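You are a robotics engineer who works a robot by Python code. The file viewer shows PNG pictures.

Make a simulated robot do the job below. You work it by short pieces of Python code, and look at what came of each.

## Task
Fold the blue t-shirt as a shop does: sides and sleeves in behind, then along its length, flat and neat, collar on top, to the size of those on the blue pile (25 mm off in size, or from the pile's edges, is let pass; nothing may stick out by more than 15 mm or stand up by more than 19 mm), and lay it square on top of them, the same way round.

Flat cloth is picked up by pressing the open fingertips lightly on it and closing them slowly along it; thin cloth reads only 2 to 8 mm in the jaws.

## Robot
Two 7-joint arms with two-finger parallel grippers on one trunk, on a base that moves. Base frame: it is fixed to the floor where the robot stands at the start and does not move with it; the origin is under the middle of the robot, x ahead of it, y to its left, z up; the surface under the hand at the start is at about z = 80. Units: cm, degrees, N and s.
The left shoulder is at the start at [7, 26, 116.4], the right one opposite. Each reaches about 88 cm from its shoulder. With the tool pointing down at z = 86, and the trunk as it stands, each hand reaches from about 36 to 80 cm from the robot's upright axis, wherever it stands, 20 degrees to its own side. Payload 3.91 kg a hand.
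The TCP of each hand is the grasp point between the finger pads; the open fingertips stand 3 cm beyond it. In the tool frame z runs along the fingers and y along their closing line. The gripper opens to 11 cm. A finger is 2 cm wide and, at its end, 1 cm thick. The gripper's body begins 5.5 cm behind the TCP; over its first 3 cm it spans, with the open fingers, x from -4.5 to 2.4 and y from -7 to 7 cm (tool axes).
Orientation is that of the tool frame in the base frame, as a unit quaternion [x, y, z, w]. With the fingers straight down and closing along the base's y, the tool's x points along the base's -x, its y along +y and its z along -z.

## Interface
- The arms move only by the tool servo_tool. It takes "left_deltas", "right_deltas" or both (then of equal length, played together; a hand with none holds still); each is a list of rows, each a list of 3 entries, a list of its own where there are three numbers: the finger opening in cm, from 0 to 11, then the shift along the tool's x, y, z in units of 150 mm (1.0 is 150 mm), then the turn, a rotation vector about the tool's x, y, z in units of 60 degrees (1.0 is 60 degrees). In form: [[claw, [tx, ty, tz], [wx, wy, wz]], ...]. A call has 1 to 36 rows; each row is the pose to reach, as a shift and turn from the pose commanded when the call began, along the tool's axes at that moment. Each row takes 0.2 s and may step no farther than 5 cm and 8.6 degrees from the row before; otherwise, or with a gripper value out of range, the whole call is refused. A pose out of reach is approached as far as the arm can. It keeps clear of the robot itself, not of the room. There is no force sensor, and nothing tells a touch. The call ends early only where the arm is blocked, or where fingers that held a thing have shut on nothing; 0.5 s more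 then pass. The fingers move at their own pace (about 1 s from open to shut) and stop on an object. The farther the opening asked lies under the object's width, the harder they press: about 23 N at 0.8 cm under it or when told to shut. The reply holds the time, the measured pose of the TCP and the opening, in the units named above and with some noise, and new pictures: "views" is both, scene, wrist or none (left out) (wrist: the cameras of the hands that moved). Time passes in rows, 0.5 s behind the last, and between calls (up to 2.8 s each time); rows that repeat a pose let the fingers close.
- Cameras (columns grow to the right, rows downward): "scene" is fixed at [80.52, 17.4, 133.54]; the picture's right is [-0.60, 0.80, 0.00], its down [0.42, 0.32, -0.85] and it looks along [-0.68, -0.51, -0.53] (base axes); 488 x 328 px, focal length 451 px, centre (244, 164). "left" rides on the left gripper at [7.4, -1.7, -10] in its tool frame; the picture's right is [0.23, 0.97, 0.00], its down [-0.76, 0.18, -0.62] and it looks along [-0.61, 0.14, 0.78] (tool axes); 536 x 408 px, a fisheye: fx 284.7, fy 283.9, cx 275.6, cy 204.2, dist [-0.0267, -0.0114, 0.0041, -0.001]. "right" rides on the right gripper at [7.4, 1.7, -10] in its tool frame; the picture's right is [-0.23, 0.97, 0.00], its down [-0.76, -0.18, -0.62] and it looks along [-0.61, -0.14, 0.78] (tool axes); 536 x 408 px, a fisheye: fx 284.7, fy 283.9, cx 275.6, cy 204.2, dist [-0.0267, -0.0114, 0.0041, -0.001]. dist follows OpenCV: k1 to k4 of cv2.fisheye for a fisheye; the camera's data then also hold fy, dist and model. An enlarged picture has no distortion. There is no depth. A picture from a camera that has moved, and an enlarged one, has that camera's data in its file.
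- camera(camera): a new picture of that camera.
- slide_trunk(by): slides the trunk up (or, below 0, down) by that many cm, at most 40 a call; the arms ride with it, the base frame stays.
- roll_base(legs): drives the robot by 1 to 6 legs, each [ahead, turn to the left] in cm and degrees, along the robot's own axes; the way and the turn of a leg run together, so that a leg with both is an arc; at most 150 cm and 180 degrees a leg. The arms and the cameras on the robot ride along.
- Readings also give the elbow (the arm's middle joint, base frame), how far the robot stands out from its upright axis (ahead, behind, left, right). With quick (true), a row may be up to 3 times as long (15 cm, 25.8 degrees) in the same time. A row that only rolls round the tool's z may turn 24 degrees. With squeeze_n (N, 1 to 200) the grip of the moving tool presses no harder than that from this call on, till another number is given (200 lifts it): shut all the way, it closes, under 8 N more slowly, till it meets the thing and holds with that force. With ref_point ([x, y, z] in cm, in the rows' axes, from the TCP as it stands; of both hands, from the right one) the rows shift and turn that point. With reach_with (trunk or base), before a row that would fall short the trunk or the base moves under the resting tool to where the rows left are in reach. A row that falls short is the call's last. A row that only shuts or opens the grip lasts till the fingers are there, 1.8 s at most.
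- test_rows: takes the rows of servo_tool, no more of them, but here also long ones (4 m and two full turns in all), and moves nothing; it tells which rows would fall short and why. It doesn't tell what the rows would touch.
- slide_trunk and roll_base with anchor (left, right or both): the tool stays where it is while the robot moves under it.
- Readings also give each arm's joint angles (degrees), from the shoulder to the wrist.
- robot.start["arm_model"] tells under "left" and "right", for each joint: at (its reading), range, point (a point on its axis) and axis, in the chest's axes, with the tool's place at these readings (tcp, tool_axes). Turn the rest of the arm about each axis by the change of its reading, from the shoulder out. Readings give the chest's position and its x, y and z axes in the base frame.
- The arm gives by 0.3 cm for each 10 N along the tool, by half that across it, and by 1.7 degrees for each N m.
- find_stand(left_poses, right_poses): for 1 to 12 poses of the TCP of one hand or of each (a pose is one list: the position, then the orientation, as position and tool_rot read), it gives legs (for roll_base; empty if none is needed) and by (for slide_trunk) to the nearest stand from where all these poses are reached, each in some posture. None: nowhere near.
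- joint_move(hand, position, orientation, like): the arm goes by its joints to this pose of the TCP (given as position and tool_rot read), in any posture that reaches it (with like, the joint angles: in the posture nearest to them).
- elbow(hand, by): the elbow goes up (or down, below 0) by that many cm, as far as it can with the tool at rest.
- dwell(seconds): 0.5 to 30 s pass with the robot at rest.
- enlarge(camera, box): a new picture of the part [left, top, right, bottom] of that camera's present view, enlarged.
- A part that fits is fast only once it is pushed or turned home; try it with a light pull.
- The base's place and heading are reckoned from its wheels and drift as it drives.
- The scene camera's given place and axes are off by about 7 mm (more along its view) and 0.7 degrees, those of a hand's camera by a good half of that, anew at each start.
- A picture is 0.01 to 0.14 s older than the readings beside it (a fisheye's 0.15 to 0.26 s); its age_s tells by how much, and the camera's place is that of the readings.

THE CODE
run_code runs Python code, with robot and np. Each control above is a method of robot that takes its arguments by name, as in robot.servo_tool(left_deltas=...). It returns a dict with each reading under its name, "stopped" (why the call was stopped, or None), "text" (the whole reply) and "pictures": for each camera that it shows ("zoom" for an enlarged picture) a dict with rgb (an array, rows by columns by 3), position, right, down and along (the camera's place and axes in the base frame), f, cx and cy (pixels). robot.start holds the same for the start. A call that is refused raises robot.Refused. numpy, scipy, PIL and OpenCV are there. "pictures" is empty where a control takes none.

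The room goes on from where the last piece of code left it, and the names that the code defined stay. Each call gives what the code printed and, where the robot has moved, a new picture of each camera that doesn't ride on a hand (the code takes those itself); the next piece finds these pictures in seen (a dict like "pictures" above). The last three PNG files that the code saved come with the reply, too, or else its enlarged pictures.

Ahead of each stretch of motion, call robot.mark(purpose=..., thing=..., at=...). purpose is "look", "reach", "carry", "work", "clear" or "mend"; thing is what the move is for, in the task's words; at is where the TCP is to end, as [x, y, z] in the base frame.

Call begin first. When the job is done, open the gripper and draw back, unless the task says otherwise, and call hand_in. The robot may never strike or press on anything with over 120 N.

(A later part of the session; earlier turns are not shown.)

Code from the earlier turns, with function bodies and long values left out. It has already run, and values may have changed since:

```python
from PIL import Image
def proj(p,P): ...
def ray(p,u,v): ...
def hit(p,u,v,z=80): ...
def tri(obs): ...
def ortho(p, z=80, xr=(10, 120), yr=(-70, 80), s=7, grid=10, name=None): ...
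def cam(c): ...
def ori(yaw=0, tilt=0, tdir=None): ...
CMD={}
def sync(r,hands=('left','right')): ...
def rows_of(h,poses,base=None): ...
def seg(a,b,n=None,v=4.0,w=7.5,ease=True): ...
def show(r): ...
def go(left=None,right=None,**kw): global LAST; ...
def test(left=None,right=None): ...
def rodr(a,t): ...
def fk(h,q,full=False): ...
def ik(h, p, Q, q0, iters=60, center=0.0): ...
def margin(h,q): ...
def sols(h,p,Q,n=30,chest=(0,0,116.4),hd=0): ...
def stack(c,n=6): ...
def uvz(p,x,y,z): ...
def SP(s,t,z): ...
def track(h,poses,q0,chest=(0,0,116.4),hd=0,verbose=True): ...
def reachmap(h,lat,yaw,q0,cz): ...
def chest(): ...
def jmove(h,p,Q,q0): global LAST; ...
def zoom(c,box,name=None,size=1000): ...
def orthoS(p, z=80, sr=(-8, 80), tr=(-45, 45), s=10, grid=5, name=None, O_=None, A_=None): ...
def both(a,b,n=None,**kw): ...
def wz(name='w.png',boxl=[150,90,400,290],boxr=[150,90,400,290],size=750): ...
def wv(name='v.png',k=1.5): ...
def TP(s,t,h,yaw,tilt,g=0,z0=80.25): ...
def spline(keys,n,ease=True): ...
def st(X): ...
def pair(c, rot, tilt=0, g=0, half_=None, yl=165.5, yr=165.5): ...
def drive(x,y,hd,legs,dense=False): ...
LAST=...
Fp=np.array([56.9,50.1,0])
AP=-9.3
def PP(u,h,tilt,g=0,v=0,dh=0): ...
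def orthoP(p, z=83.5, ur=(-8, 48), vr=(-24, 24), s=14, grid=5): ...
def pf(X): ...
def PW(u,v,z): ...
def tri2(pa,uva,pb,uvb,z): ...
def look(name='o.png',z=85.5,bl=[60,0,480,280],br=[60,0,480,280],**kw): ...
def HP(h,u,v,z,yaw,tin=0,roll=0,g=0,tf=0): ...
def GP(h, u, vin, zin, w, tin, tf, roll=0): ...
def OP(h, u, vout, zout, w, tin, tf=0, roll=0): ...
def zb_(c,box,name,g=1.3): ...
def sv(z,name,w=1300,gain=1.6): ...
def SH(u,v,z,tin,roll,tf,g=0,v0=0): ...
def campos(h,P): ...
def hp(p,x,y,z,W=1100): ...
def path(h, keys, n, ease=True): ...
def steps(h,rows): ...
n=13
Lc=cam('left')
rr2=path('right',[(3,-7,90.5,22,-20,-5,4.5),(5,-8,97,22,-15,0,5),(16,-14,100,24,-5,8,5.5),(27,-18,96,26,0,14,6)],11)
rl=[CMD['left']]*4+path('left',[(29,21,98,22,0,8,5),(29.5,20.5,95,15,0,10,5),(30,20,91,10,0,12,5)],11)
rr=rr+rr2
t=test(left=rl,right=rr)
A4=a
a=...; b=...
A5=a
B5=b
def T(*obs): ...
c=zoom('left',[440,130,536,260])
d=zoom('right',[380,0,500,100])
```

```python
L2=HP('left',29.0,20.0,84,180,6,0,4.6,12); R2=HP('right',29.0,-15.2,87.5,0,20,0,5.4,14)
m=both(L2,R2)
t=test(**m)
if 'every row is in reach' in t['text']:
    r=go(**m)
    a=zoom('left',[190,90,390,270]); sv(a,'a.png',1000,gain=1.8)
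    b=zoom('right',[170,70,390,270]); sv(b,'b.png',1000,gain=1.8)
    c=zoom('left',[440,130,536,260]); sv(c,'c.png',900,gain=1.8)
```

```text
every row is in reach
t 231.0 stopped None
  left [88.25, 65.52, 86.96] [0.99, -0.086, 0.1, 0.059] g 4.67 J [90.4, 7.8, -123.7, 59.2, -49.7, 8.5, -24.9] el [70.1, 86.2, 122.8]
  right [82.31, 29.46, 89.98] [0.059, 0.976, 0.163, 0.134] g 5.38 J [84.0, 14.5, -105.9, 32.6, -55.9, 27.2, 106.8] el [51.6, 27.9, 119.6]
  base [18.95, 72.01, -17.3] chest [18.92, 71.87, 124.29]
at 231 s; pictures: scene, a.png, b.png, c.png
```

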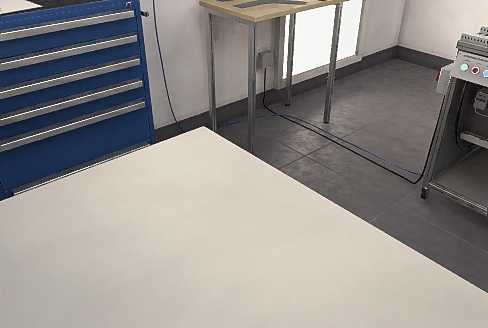

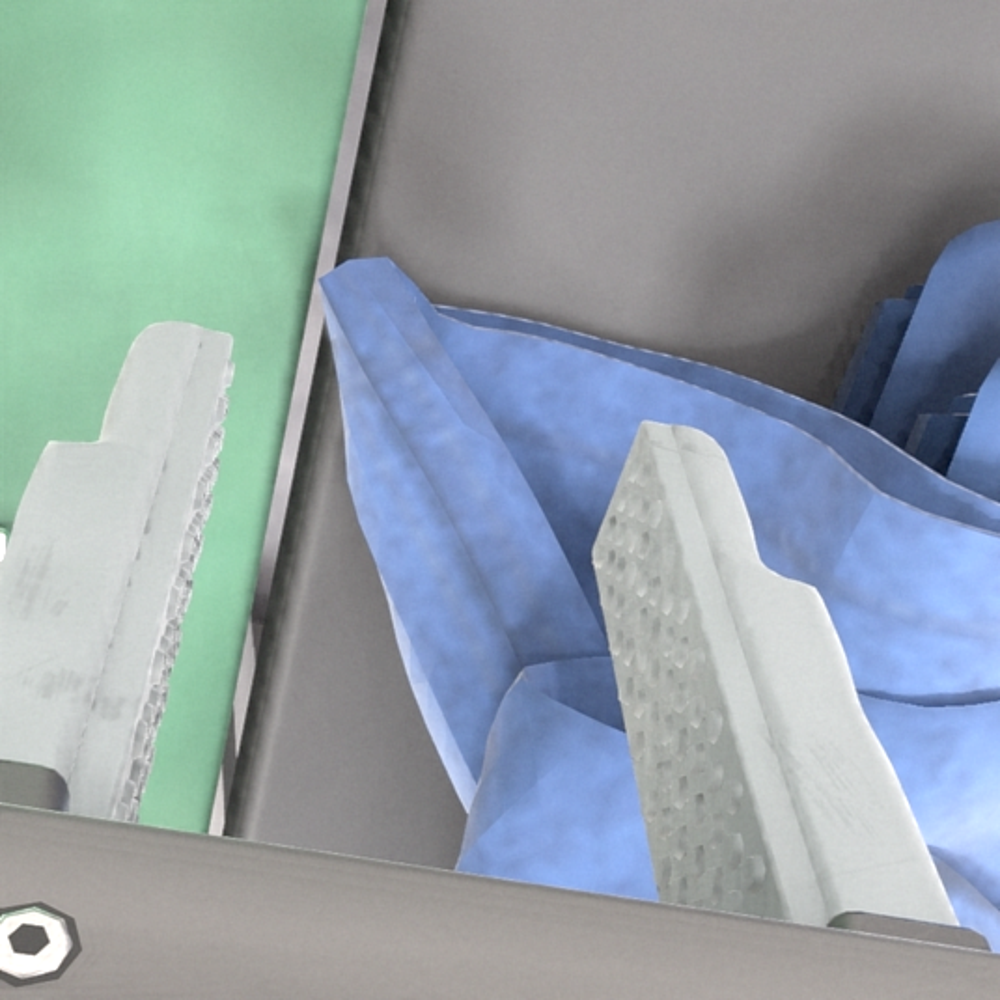

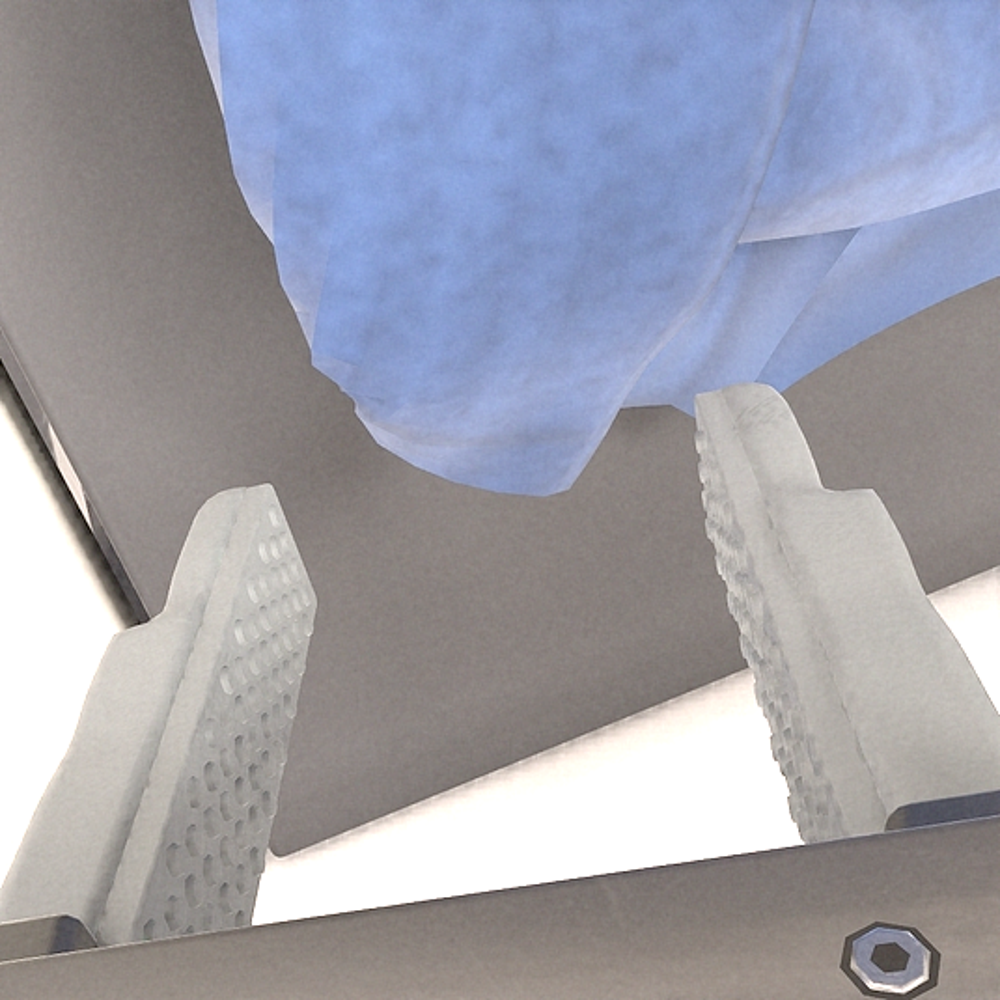

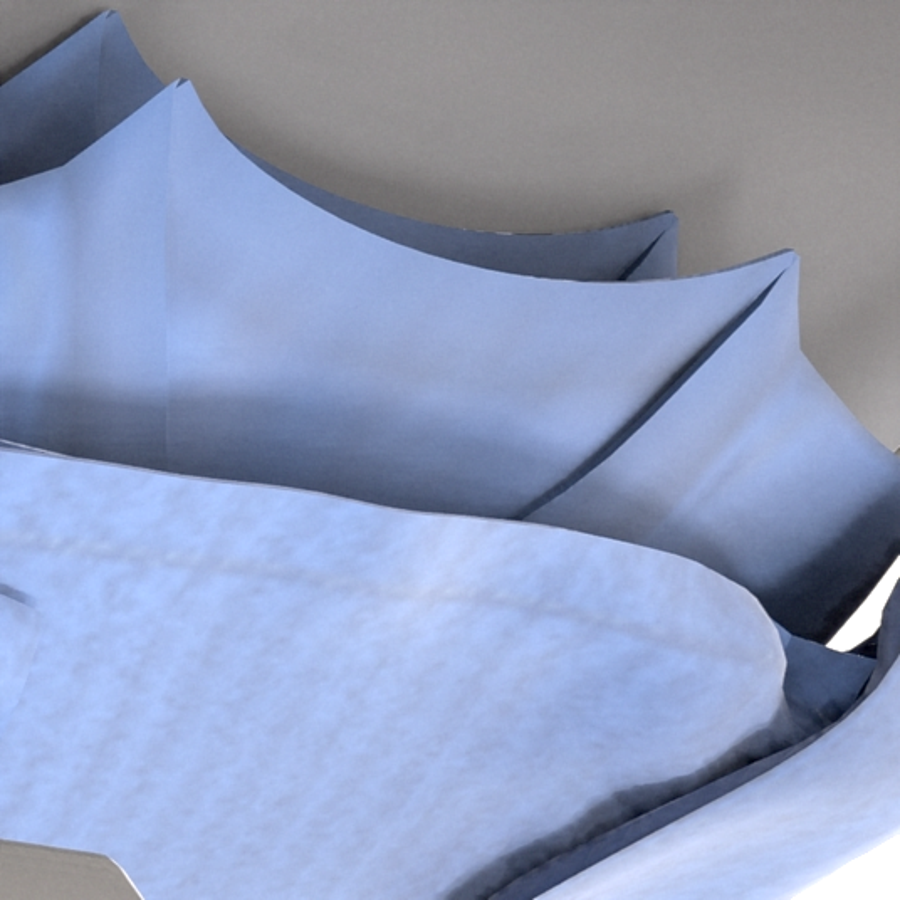

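```python
A6=a;B6=b
print('right corner',T((B5,457,398,1000),(B6,568,490,1000)),T((A4,806,588,1100),(B5,457,398,1000),(B6,568,490,1000)))
print('right outer kink',T((B5,326,305,1000),(B6,312,362,1000)))
print('left corner',T((A5,355,409,1000),(A6,350,262,1000)),T((A4,340,540,1100),(A5,355,409,1000),(A6,350,262,1000)))
print('left hem/flap cross',T((A5,400,428,1000),(A6,435,305,1000)))
print('left shoulder apex',T((A5,450,602,1000),(A6,525,668,1000)))
def hq(p,x,y,z,W=1000): return hp(p,x,y,z,W)
for z in (83,84,85): print(z,'seam',hq(B6,738,243,z),hq(B6,620,408,z),'outer',hq(B6,312,362,z),hq(B6,380,445,z))
Image.fromarray(np.hstack([np.clip(orthoP(A6,z=81.5,ur=(22,36),vr=(12,26),s=50,grid=2)*1.7,0,255),np.clip(orthoP(B6,z=84.5,ur=(22,36),vr=(-21,-7),s=50,grid=2)*1.7,0,255)]).astype(np.uint8)).save('o.png')
```

```text
right corner (array([ 31.7, -13. ,  85.2]), array([[-1. , -0. ],
       [ 1.9,  0.1]])) (array([ 31.7, -12.9,  85.1]), array([[ 1.9, -1.1],
       [-1. , -2.2],
       [ 2.2, -4.4]]))
right outer kink (array([ 27.1, -16.6,  86.1]), array([[-0.5, -0.3],
       [ 1.1,  0.5]]))
left corner (array([29.2, 20. , 74.8]), array([[-0.3, -0.1],
       [ 0.5,  0.3]])) (array([30.4, 20.9, 81.7]), array([[-0.3, -1.1],
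       [ 0.1,  0.4],
       [ 0.4,  3.9]]))
left hem/flap cross (array([28.9, 18.5, 75.7]), array([[-0.4,  0.3],
       [ 0.8, -0.5]]))
left shoulder apex (array([25.1, 17.3, 81.9]), array([[-0.3,  0.1],
       [ 0.6, -0.2]]))
83 seam [29.9 -8.7 83. ] [ 32.4 -11.   83. ] outer [ 29.1 -16.3  83. ] [ 31.2 -15.6  83. ]
84 seam [29.1 -9.3 84. ] [ 31.5 -11.5  84. ] outer [ 28.5 -16.4  84. ] [ 30.3 -15.8  84. ]
85 seam [28.4 -9.9 85. ] [ 30.6 -12.   85. ] outer [ 27.8 -16.5  85. ] [ 29.5 -15.9  85. ]
at 231 s; pictures: o.png
```

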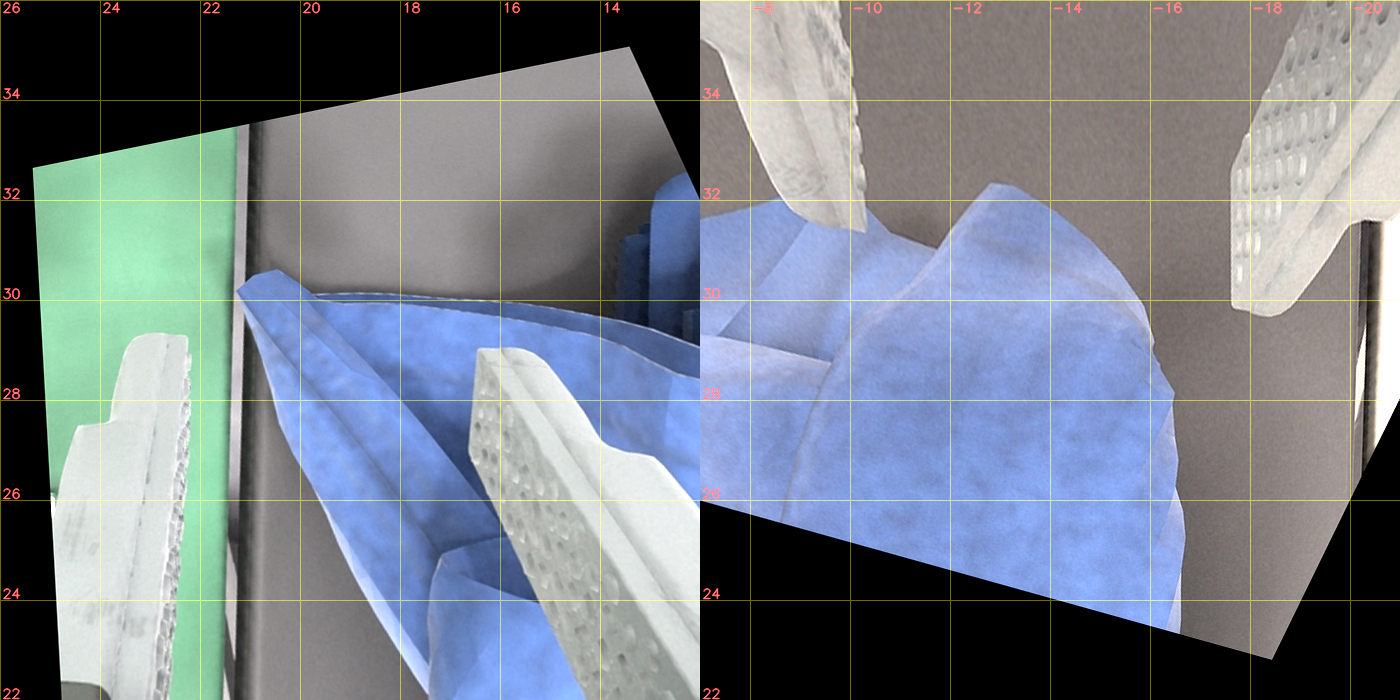

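```python
L2=HP('left',28.8,19.7,80.85,180,4,0,4.6,12); R2=HP('right',29.0,-14.6,83.9,0,20,0,6.0,14)
r=go(**both(L2,R2,n=4))
print('lag',np.array(r['left_position'])-L2[0],np.array(r['right_position'])-R2[0])
nn=6
r=go(left=[(L2[0],L2[1],4.6*(1-(i+1)/nn)) for i in range(nn)]+[(L2[0],L2[1],0)],right=[(R2[0],R2[1],6*(1-(i+1)/nn)) for i in range(nn)]+[(R2[0],R2[1],0)])
if min(r['left_grip_width'],r['right_grip_width'])>0.15:
    L3=HP('left',28,20,90,180,18,0,0,12); R3=HP('right',28,-18,91,0,22,0,0,14)
    robot.mark(purpose='mend',thing='blue t-shirt (lift by the hem corners)',at=list(map(float,L3[0])))
    r=go(**both(L3,R3))
wv(); wz(boxl=[150,60,400,290],boxr=[150,60,400,290])
```

```text
t 232.5 stopped None
  left [87.98, 65.19, 83.82] [0.99, -0.084, 0.103, 0.043] g 4.67 J [86.9, 4.9, -125.3, 54.4, -49.0, 7.9, -25.3] el [69.5, 84.4, 120.5]
  right [82.37, 30.12, 86.45] [0.059, 0.976, 0.161, 0.133] g 5.88 J [81.0, 11.6, -110.9, 28.3, -50.7, 30.7, 108.9] el [52.1, 29.6, 117.3]
  base [18.95, 72.01, -17.3] chest [18.9, 71.88, 124.29]
lag [ 0.06 -0.    0.04] [ 0.05  0.02 -0.19]
t 236.9 stopped None
  left [88.01, 65.18, 83.83] [0.99, -0.085, 0.104, 0.045] g 0.24 J [86.7, 4.7, -125.4, 53.9, -48.8, 8.1, -25.6] el [69.5, 84.4, 120.4]
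  right [82.42, 30.24, 86.99] [0.055, 0.975, 0.167, 0.135] g 0.44 J [81.3, 11.8, -110.5, 28.3, -50.8, 31.3, 108.4] el [52.0, 29.5, 117.5]
  base [18.95, 72.01, -17.3] chest [18.78, 71.99, 124.29]
t 238.7 stopped None
  left [87.33, 66.33, 92.74] [0.978, -0.095, 0.091, 0.162] g 0.24 J [95.6, 19.1, -119.1, 73.7, -43.6, 9.2, -24.1] el [71.0, 93.5, 126.4]
  right [80.87, 26.81, 93.46] [0.055, 0.973, 0.179, 0.134] g 0.41 J [87.8, 20.4, -106.2, 39.4, -57.2, 29.5, 107.4] el [49.9, 24.4, 122.0]
  base [18.95, 72.01, -17.3] chest [18.93, 71.87, 124.27]
at 239 s; pictures: scene, v.png, w.png
```

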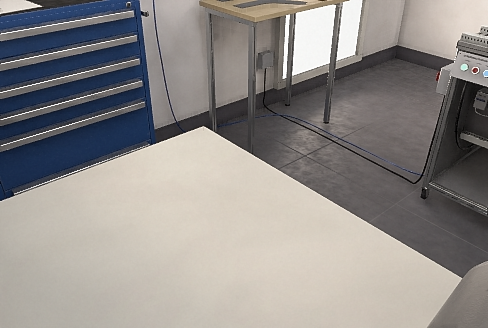

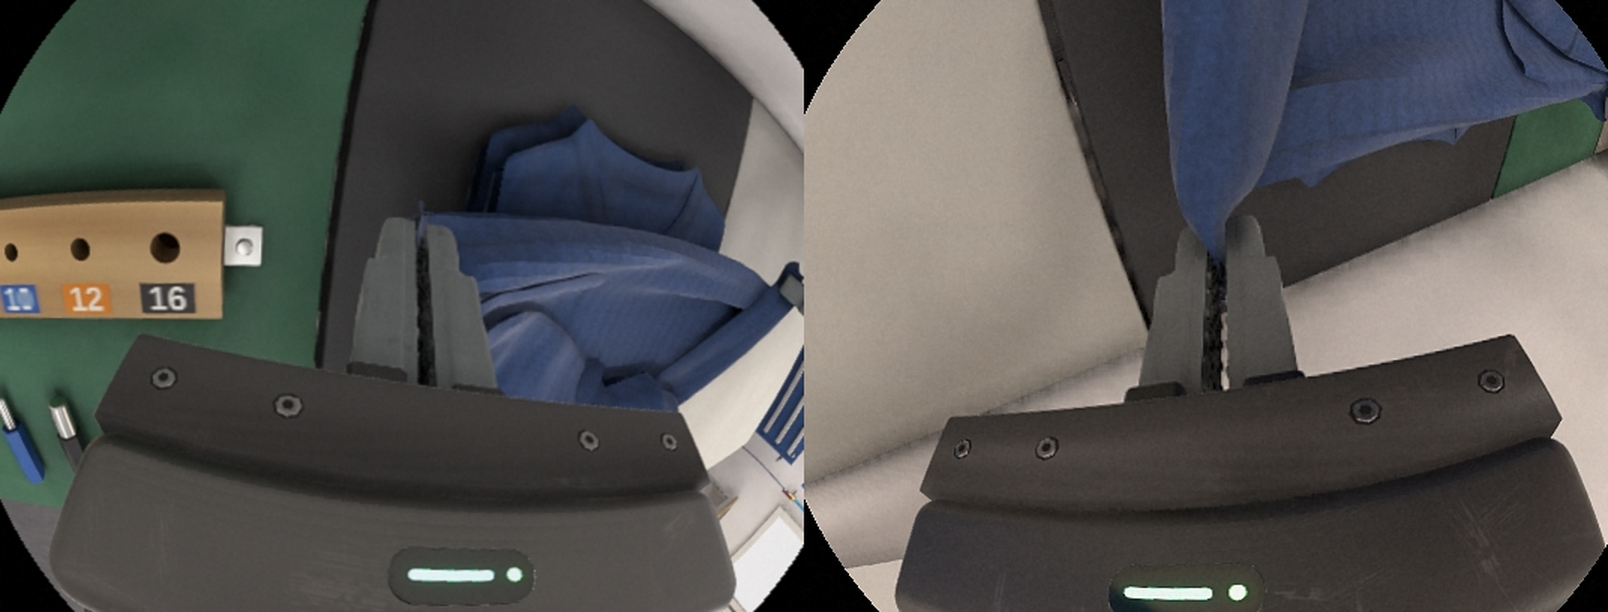

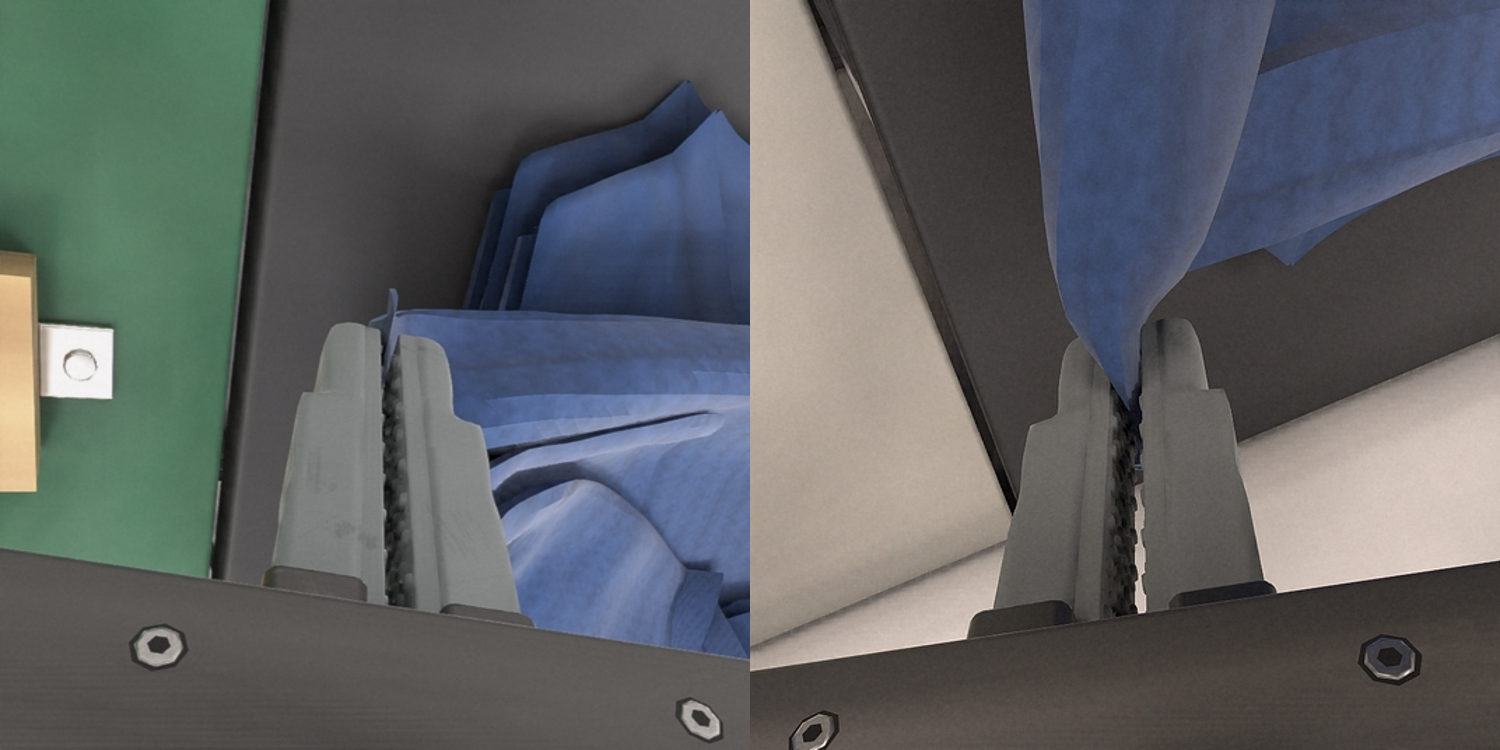

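```python
n=20
kl=[(28,20,90,18,0,12),(25,21.5,104,22,0,28),(18,21.5,122,22,0,50),(12,21.5,141,20,0,72)]
kr=[(28,-18,91,22,0,14),(25,-19.5,104,22,0,28),(18,-20,122,22,0,50),(12,-20,141,20,0,72)]
rl=path('left',kl,n); rr=path('right',kr,n)
print(steps('left',rl),steps('right',rr))
t=test(left=rl,right=rr)
c,hd=chest()
for h,rows in (('left',rl),('right',rr)):
    print(h); track(h,[(p,Q) for p,Q,g in rows[1::3]],LAST[h+'_joint angles'],c,hd)
```

```text
(np.float64(3.05), np.float64(3.53)) (np.float64(2.99), np.float64(3.5))
every row is in reach
left
    [87. 67. 97.] [ 90.  27. -96.  82. -58.  -4. -32.] m 26 err 0.0 el [42. 41. -1.]
    [ 85.  68. 104.] [ 96.  34. -95.  97. -59. -11. -25.] m 25 err 0.0 el [40. 45.  3.]
    [ 82.  69. 112.] [107.  36. -97. 112. -61. -17. -15.] m 23 err 0.0 el [38. 46.  9.]
    [ 78.  70. 120.] [ 121.   36. -100.  124.  -64.  -21.   -3.] m 20 err 0.0 el [35. 46. 16.]
    [ 74.  70. 128.] [ 135.   34. -101.  131.  -67.  -21.    6.] m 13 err 0.0 el [31. 45. 23.]
    [ 72.  71. 136.] [ 145.   32. -100.  133.  -70.  -19.   10.] m 11 err 0.0 el [27. 44. 27.]
    [ 70.  71. 142.] [153.  31. -98. 132. -73. -17.  10.] m 11 err 0.0 el [23. 43. 30.]
right
    [80. 26. 98.] [ 88.  28. -93.  52. -62.  17. 107.] m 22 err 0.0 el [ 42. -41.  -1.]
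    [ 78.  26. 105.] [ 92.  39. -88.  73. -61.  10. 114.] m 23 err 0.0 el [ 38. -47.   1.]
    [ 74.  26. 113.] [ 97.  48. -84.  90. -60.   4. 120.] m 24 err 0.0 el [ 34. -52.   4.]
    [ 70.  26. 121.] [103.  56. -80. 104. -59.   0. 125.] m 25 err 0.0 el [ 30. -55.   6.]
    [ 67.  27. 129.] [110.  60. -77. 112. -59.  -1. 129.] m 25 err 0.0 el [ 27. -57.   8.]
    [ 65.  27. 136.] [117.  62. -74. 115. -60.  -3. 131.] m 24 err 0.0 el [ 25. -58.  10.]
    [ 63.  28. 142.] [122.  62. -72. 116. -61.  -4. 132.] m 23 err 0.0 el [ 24. -58.  12.]
at 242 s; pictures: scene
```

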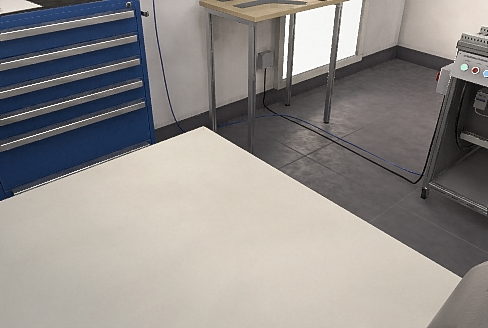

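```python
kl=[(28,20,90,18,0,12),(25,21,104,22,0,28),(19,21,122,22,0,50),(14,21,141,20,0,72)]
kr=[(28,-18,91,22,0,14),(25,-19,104,22,0,28),(19,-19.5,122,22,0,50),(14,-19.5,141,20,0,72)]
rl=path('left',kl,n); rr=path('right',kr,n)
robot.mark(purpose='mend',thing='blue t-shirt (lift off the pile to refold)',at=list(map(float,rl[-1][0])))
r=go(left=rl,right=rr)
wv()
```

```text
t 246.8 stopped None
  left [71.59, 70.03, 141.83] [0.785, -0.167, 0.567, 0.188] g 0.25 J [152.5, 29.9, -102.8, 128.2, -67.8, -19.5, 6.0] el [53.6, 105.5, 154.4]
  right [64.95, 28.01, 141.72] [-0.04, 0.804, 0.093, 0.586] g 0.42 J [121.4, 60.3, -73.3, 113.0, -60.2, -4.6, 129.7] el [25.9, 9.8, 136.2]
  base [18.95, 72.01, -17.3] chest [18.91, 71.89, 124.31]
at 247 s; pictures: scene, v.png
```

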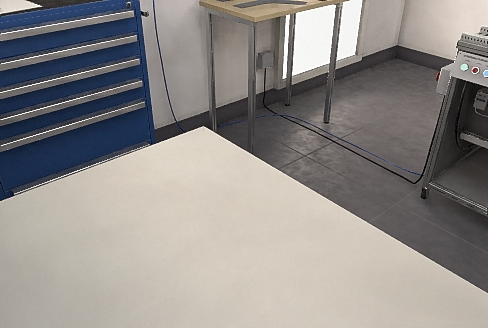

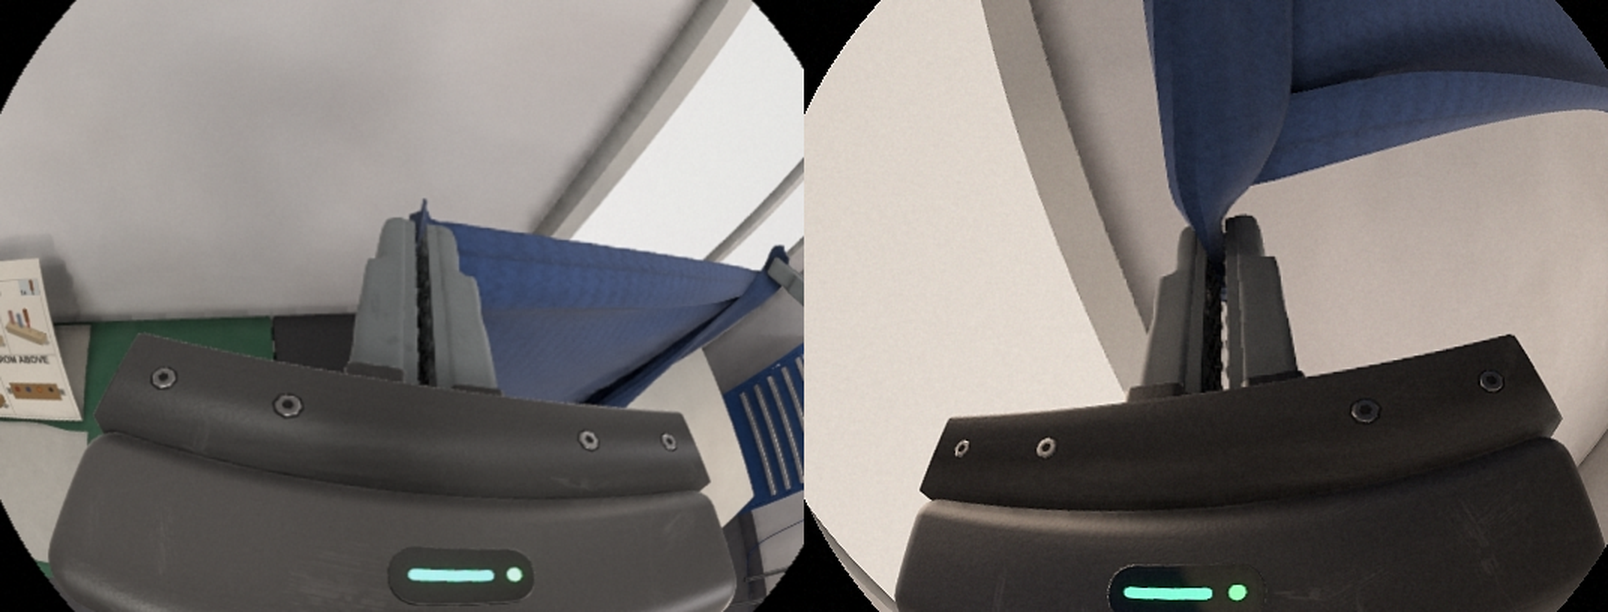

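```python
sc=seen['scene']
for q in [(152,143),(250,155),(327,122),(425,197),(290,105)]:
    print(q,hit(sc,*q,0).round(0))
print('table corner',hit(sc,205,126,80).round(1),hit(sc,0,205,80).round(1),hit(sc,487,292,80).round(1))
legs=[[-42,95],[-33,0],[-34,-89.2]]
D=drive(18.95,72.01,-17.3,legs,dense=True)
print(D[[19,39,59]].round(1))
for L in [(25.5,32.7),(62,67.6),(54.4,32.8),(8.2,-50.5),(22,35)]:
    print(L,np.linalg.norm(D[:,:2]-L,axis=1).min().round(1))
H=D[:,:2]+55*np.c_[np.cos(np.radians(D[:,2])),np.sin(np.radians(D[:,2]))]
print(H[::6].round(0))
print(LAST['text'])
```

```text
(152, 143) [ -75. -169.    0.]
(250, 155) [-100. -114.    0.]
(327, 122) [-164.  -98.    0.]
(425, 197) [-119.  -20.    0.]
(290, 105) [-172. -132.    0.]
table corner [  3.6 -53.1  80. ] [ 53. -63.  80.] [19.4 18.3 80. ]
[[-13.3  53.2  77.7]
 [-20.4  21.   77.7]
 [-46.1   4.2 -11.5]]
(25.5, 32.7) 40.8
(62, 67.6) 45.4
(54.4, 32.8) 54.6
(8.2, -50.5) 69.2
(22, 35) 37.9
[[ 71.  61.]
 [ 57.  87.]
 [ 33. 104.]
 [  3. 108.]
 [ -3.  99.]
 [ -5.  89.]
 [ -8.  80.]
 [  2.  66.]
 [ 15.  42.]
 [ 16.  14.]]
clock: 246.8
left_position: [71.59, 70.03, 141.83]
left_tool_rot: [0.785, -0.167, 0.567, 0.188]
left_grip_width: 0.25
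left_joint angles: [152.5, 29.9, -102.8, 128.2, -67.8, -19.5, 6.0]
left_elbow: [53.6, 105.5, 154.4]
right_position: [64.95, 28.01, 141.72]
right_tool_rot: [-0.04, 0.804, 0.093, 0.586]
right_grip_width: 0.42
right_joint angles: [121.4, 60.3, -73.3, 113.0, -60.2, -4.6, 129.7]
right_elbow: [25.9, 9.8, 136.2]
left joints allow a turn about the tool's z of: [170.0, -160.0]
right joints allow a turn about the tool's z of: [40.0, -300.0]
trunk travel left (down, up): [-75.3, 18.7]
robot x, y, heading: [18.95, 72.01, -17.3]
stands out: [60.0, 28.0, 49.0, 65.0]
chest position: [18.91, 71.89, 124.31]
chest axes: [[0.9569, -0.2905, -0.0001], [0.2905, 0.9569, 0.0], [0.0001, -0.0001, 1.0]]
at 247 s; pictures: none, as the robot has not moved
```

```python
robot.mark(purpose='mend',thing='blue t-shirt (carry to the big table)',at=[6.0,-6.0,160.0])
r=robot.slide_trunk(by=18.2); LAST=r; sync(r); show(r)
if not r['stopped']:
    r=robot.roll_base(legs=legs); LAST=r; sync(r); show(r)
    if r['stopped']: print(r['text'])
wv()
```

```text
t 249.8 stopped None
  left [71.64, 70.0, 159.9] [0.785, -0.167, 0.566, 0.188] g 0.25 J [152.5, 29.8, -102.9, 128.3, -67.7, -19.5, 6.1] el [53.6, 105.5, 172.6]
  right [65.04, 28.03, 159.79] [-0.04, 0.804, 0.093, 0.586] g 0.41 J [121.7, 60.2, -73.8, 113.1, -60.0, -4.6, 129.8] el [25.9, 9.8, 154.4]
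  base [18.95, 72.01, -17.3] chest [18.96, 71.84, 142.44]
t 260.5 stopped None
  left [7.95, 7.15, 160.0] [0.793, -0.126, 0.575, 0.159] g 0.24 J [152.4, 30.0, -102.6, 128.2, -67.8, -19.4, 5.9] el [-13.6, 40.6, 172.5]
  right [5.89, -35.35, 159.87] [-0.082, 0.799, 0.124, 0.582] g 0.41 J [121.5, 60.3, -73.5, 113.1, -60.1, -4.8, 129.8] el [-31.0, -57.6, 154.4]
  base [-44.57, 3.27, -10.8] chest [-44.6, 3.38, 142.44]
at 261 s; pictures: scene, v.png
```

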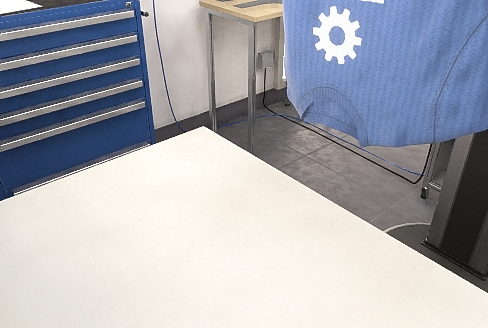

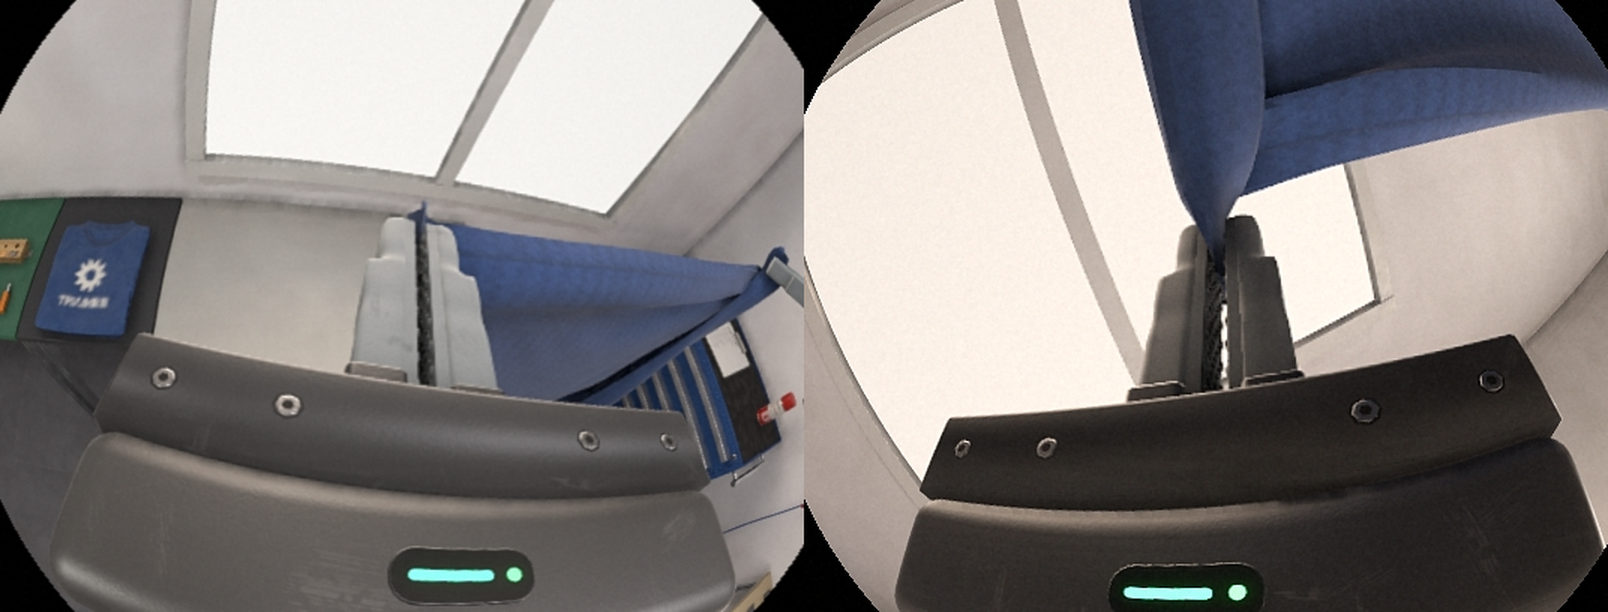

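```python
s1=zoom('scene',[260,0,488,200]); sv(s1,'a.png',1000,gain=1.3)
a=zoom('left',[0,110,260,260]); sv(a,'b.png',1200,gain=1.6)
Lc=cam('left')
for q in [(182/1.5,198/1.5),(155/1.5,335/1.5)]:
    print(hit(Lc,*q,80).round(1))
Image.fromarray(np.clip(orthoP(a,z=80,ur=(-20,55),vr=(-60,30),s=12)*1.5,0,255).astype(np.uint8)).save('o.png')
```

```text
[96.6 23.9 80. ]
[52.1 30.5 80. ]
at 263 s; pictures: a.png, b.png, o.png
```

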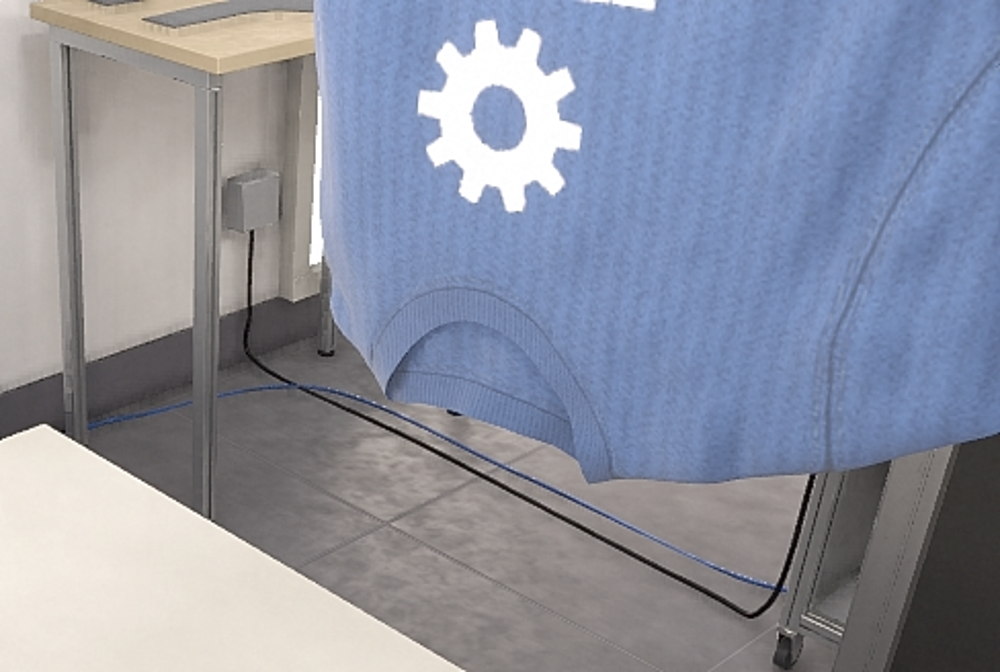

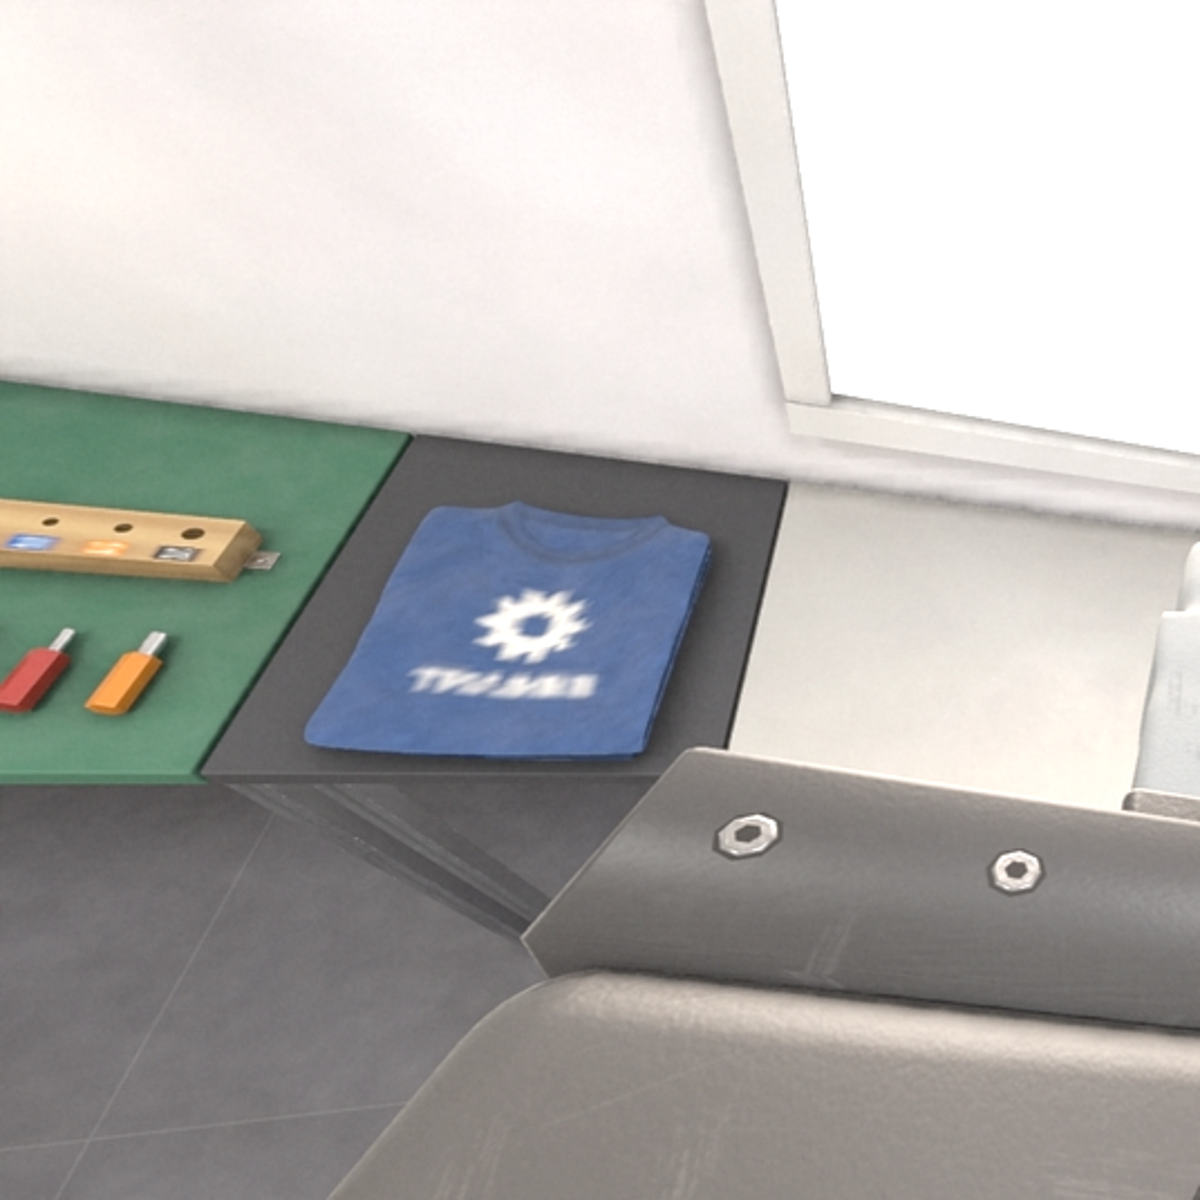

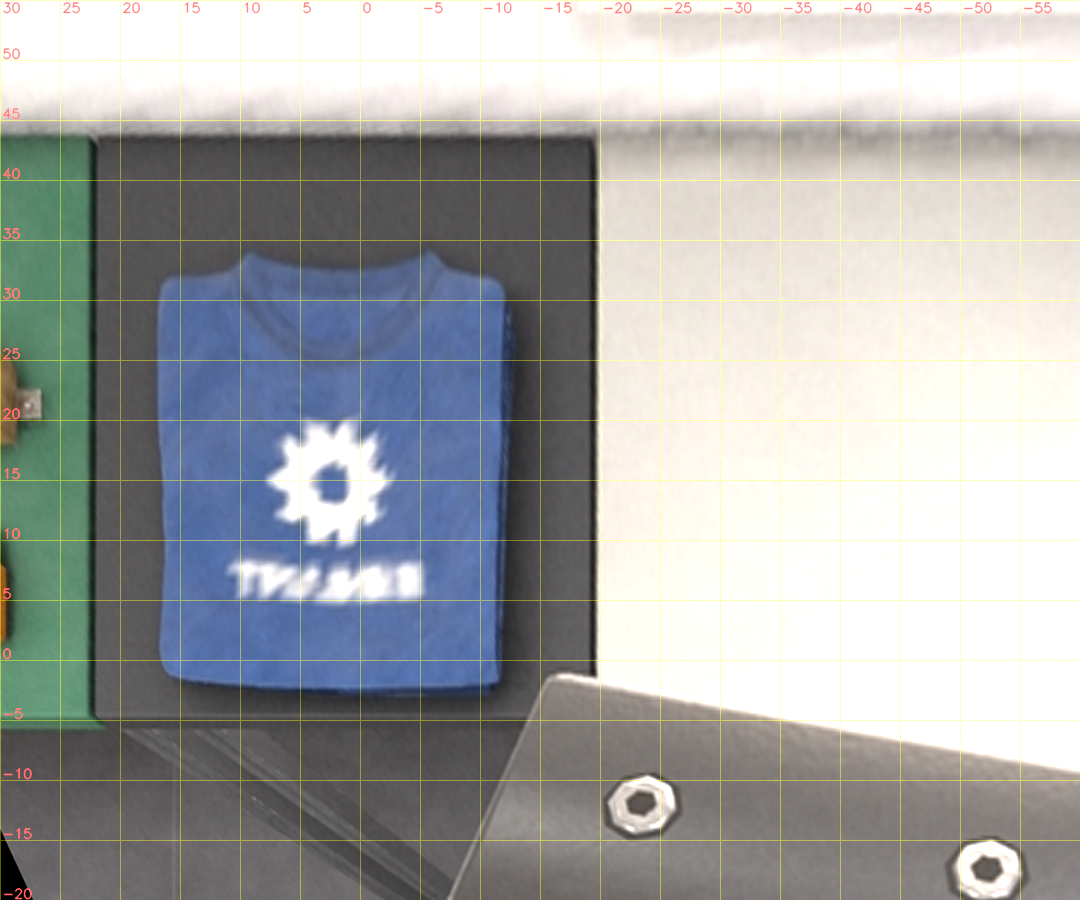

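```python
Fp_old=Fp.copy(); AP_old=AP
Ft=PW(-31.3,-64.7,0).copy()
Fp=Ft.copy()     # from here on the u,v helpers work in the big table's frame (u=0 near edge, v=0 middle)
def tip(h): return pf(CMD[h][0]+CMD[h][1].apply([0,0,3]))
def bpos(): 
    x,y,hd=LAST['robot x, y, heading']; return np.r_[pf(np.array([x,y,0]))[:2],hd-AP]
def decomp(h):
    # (u,v,z,tin,roll,tf) of the commanded pose
    from scipy.optimize import least_squares
    p=pf(CMD[h][0]+CMD[h][1].apply([0,0,3])); Q=CMD[h][1]
    best=None
    for r0 in (0,90,-90,170):
        s=least_squares(lambda x:(HP(h,0,0,0,180 if h=='left' else 0,x[0],x[1],0,x[2])[1].inv()*Q).as_rotvec(),[10,r0,20])
        if best is None or (s.cost<1e-8 and abs(s.x[0])<=90 and not(best.cost<1e-8 and abs(best.x[0])<=90)): best=s
    return tuple(np.round(np.r_[p,best.x],2))
print(bpos(),decomp('left'),decomp('right'))
robot.mark(purpose='mend',thing='blue t-shirt (lay face down on the big table)',at=list(map(float,PW(68,0,86))))
r=robot.slide_trunk(by=-24); LAST=r; sync(r); show(r)
dl=decomp('left'); dr=decomp('right'); print(dl,dr)
rl=path('left',[dl,(-6,22.5,116,22,0,45)],10); rr=path('right',[dr,(-6,-19,116,22,0,45)],10)
print(steps('left',rl),steps('right',rr))
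t=test(left=rl,right=rr)
if 'every row is in reach' in t['text']:
    r=go(left=rl,right=rr)
wv()
```

```text
[-61.3   2.1  -1.5] (np.float64(-7.3), np.float64(13.7), np.float64(159.1), np.float64(14.52), np.float64(-1.95), np.float64(72.65)) (np.float64(-2.7), np.float64(-26.6), np.float64(159.0), np.float64(25.92), np.float64(-2.34), np.float64(71.11))
t 266.6 stopped None
  left [8.0, 7.18, 136.05] [0.793, -0.125, 0.575, 0.159] g 0.24 J [152.4, 30.0, -102.6, 128.0, -67.7, -19.2, 5.7] el [-13.6, 40.6, 148.5]
  right [5.92, -35.24, 135.96] [-0.082, 0.799, 0.123, 0.582] g 0.41 J [121.6, 60.1, -73.4, 112.9, -60.2, -4.7, 129.9] el [-31.0, -57.5, 130.4]
  base [-44.57, 3.27, -10.8] chest [-44.58, 3.43, 118.41]
(np.float64(-7.2), np.float64(13.7), np.float64(135.2), np.float64(14.46), np.float64(-2.04), np.float64(72.67)) (np.float64(-2.7), np.float64(-26.4), np.float64(135.1), np.float64(25.83), np.float64(-2.41), np.float64(71.1))
(np.float64(2.33), np.float64(3.22)) (np.float64(2.26), np.float64(3.14))
every row is in reach
t 269.1 stopped None
  left [11.55, 15.92, 117.83] [0.898, -0.146, 0.361, 0.206] g 0.25 J [132.8, 52.0, -106.8, 129.5, -55.8, -7.5, -16.4] el [-8.5, 51.6, 135.2]
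  right [4.46, -27.26, 117.87] [0.001, 0.91, 0.147, 0.388] g 0.41 J [114.0, 50.7, -81.1, 126.2, -69.4, -7.6, 159.2] el [-24.2, -54.7, 129.5]
  base [-44.57, 3.27, -10.8] chest [-44.56, 3.45, 118.4]
at 269 s; pictures: scene, v.png
```

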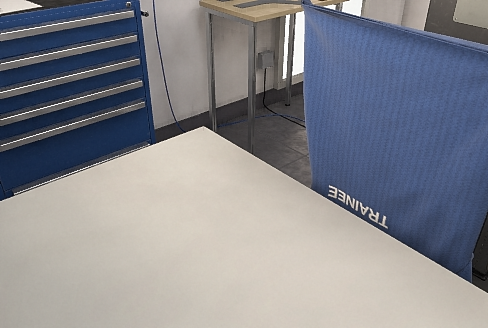

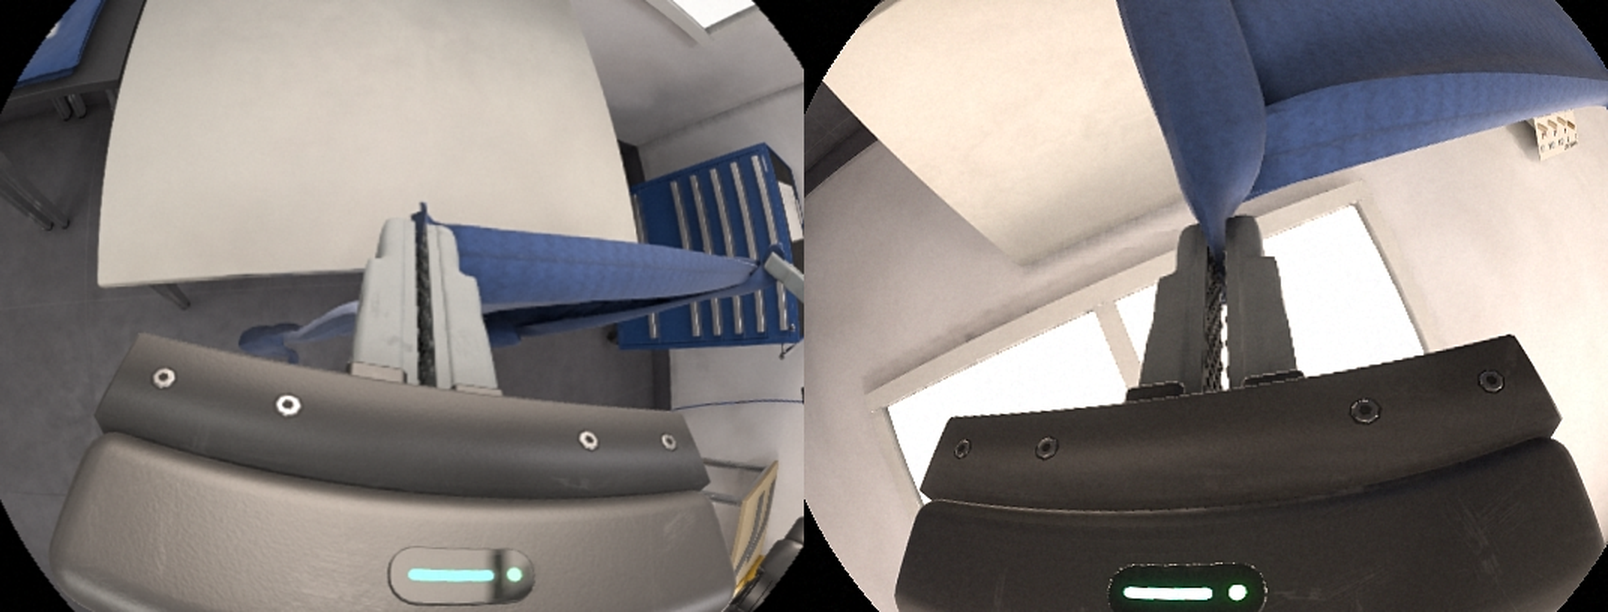

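```python
a=zoom('left',[40,0,460,260]); 
Image.fromarray(np.clip(orthoP(a,z=80,ur=(-15,80),vr=(-55,55),s=9)*1.2,0,255).astype(np.uint8)).save('o.png')
rl=path('left',[(-6,22.5,116,22,0,45),(4,22.5,106,22,0,42),(15,22.5,97,22,0,38)],9); rr=path('right',[(-6,-19,116,22,0,45),(4,-19,106,22,0,42),(15,-19,97,22,0,38)],9)
print(steps('left',rl),steps('right',rr))
t=test(left=rl,right=rr)
```

```text
(np.float64(3.61), np.float64(0.94)) (np.float64(3.61), np.float64(0.94))
every row is in reach
at 270 s; pictures: scene, o.png
```

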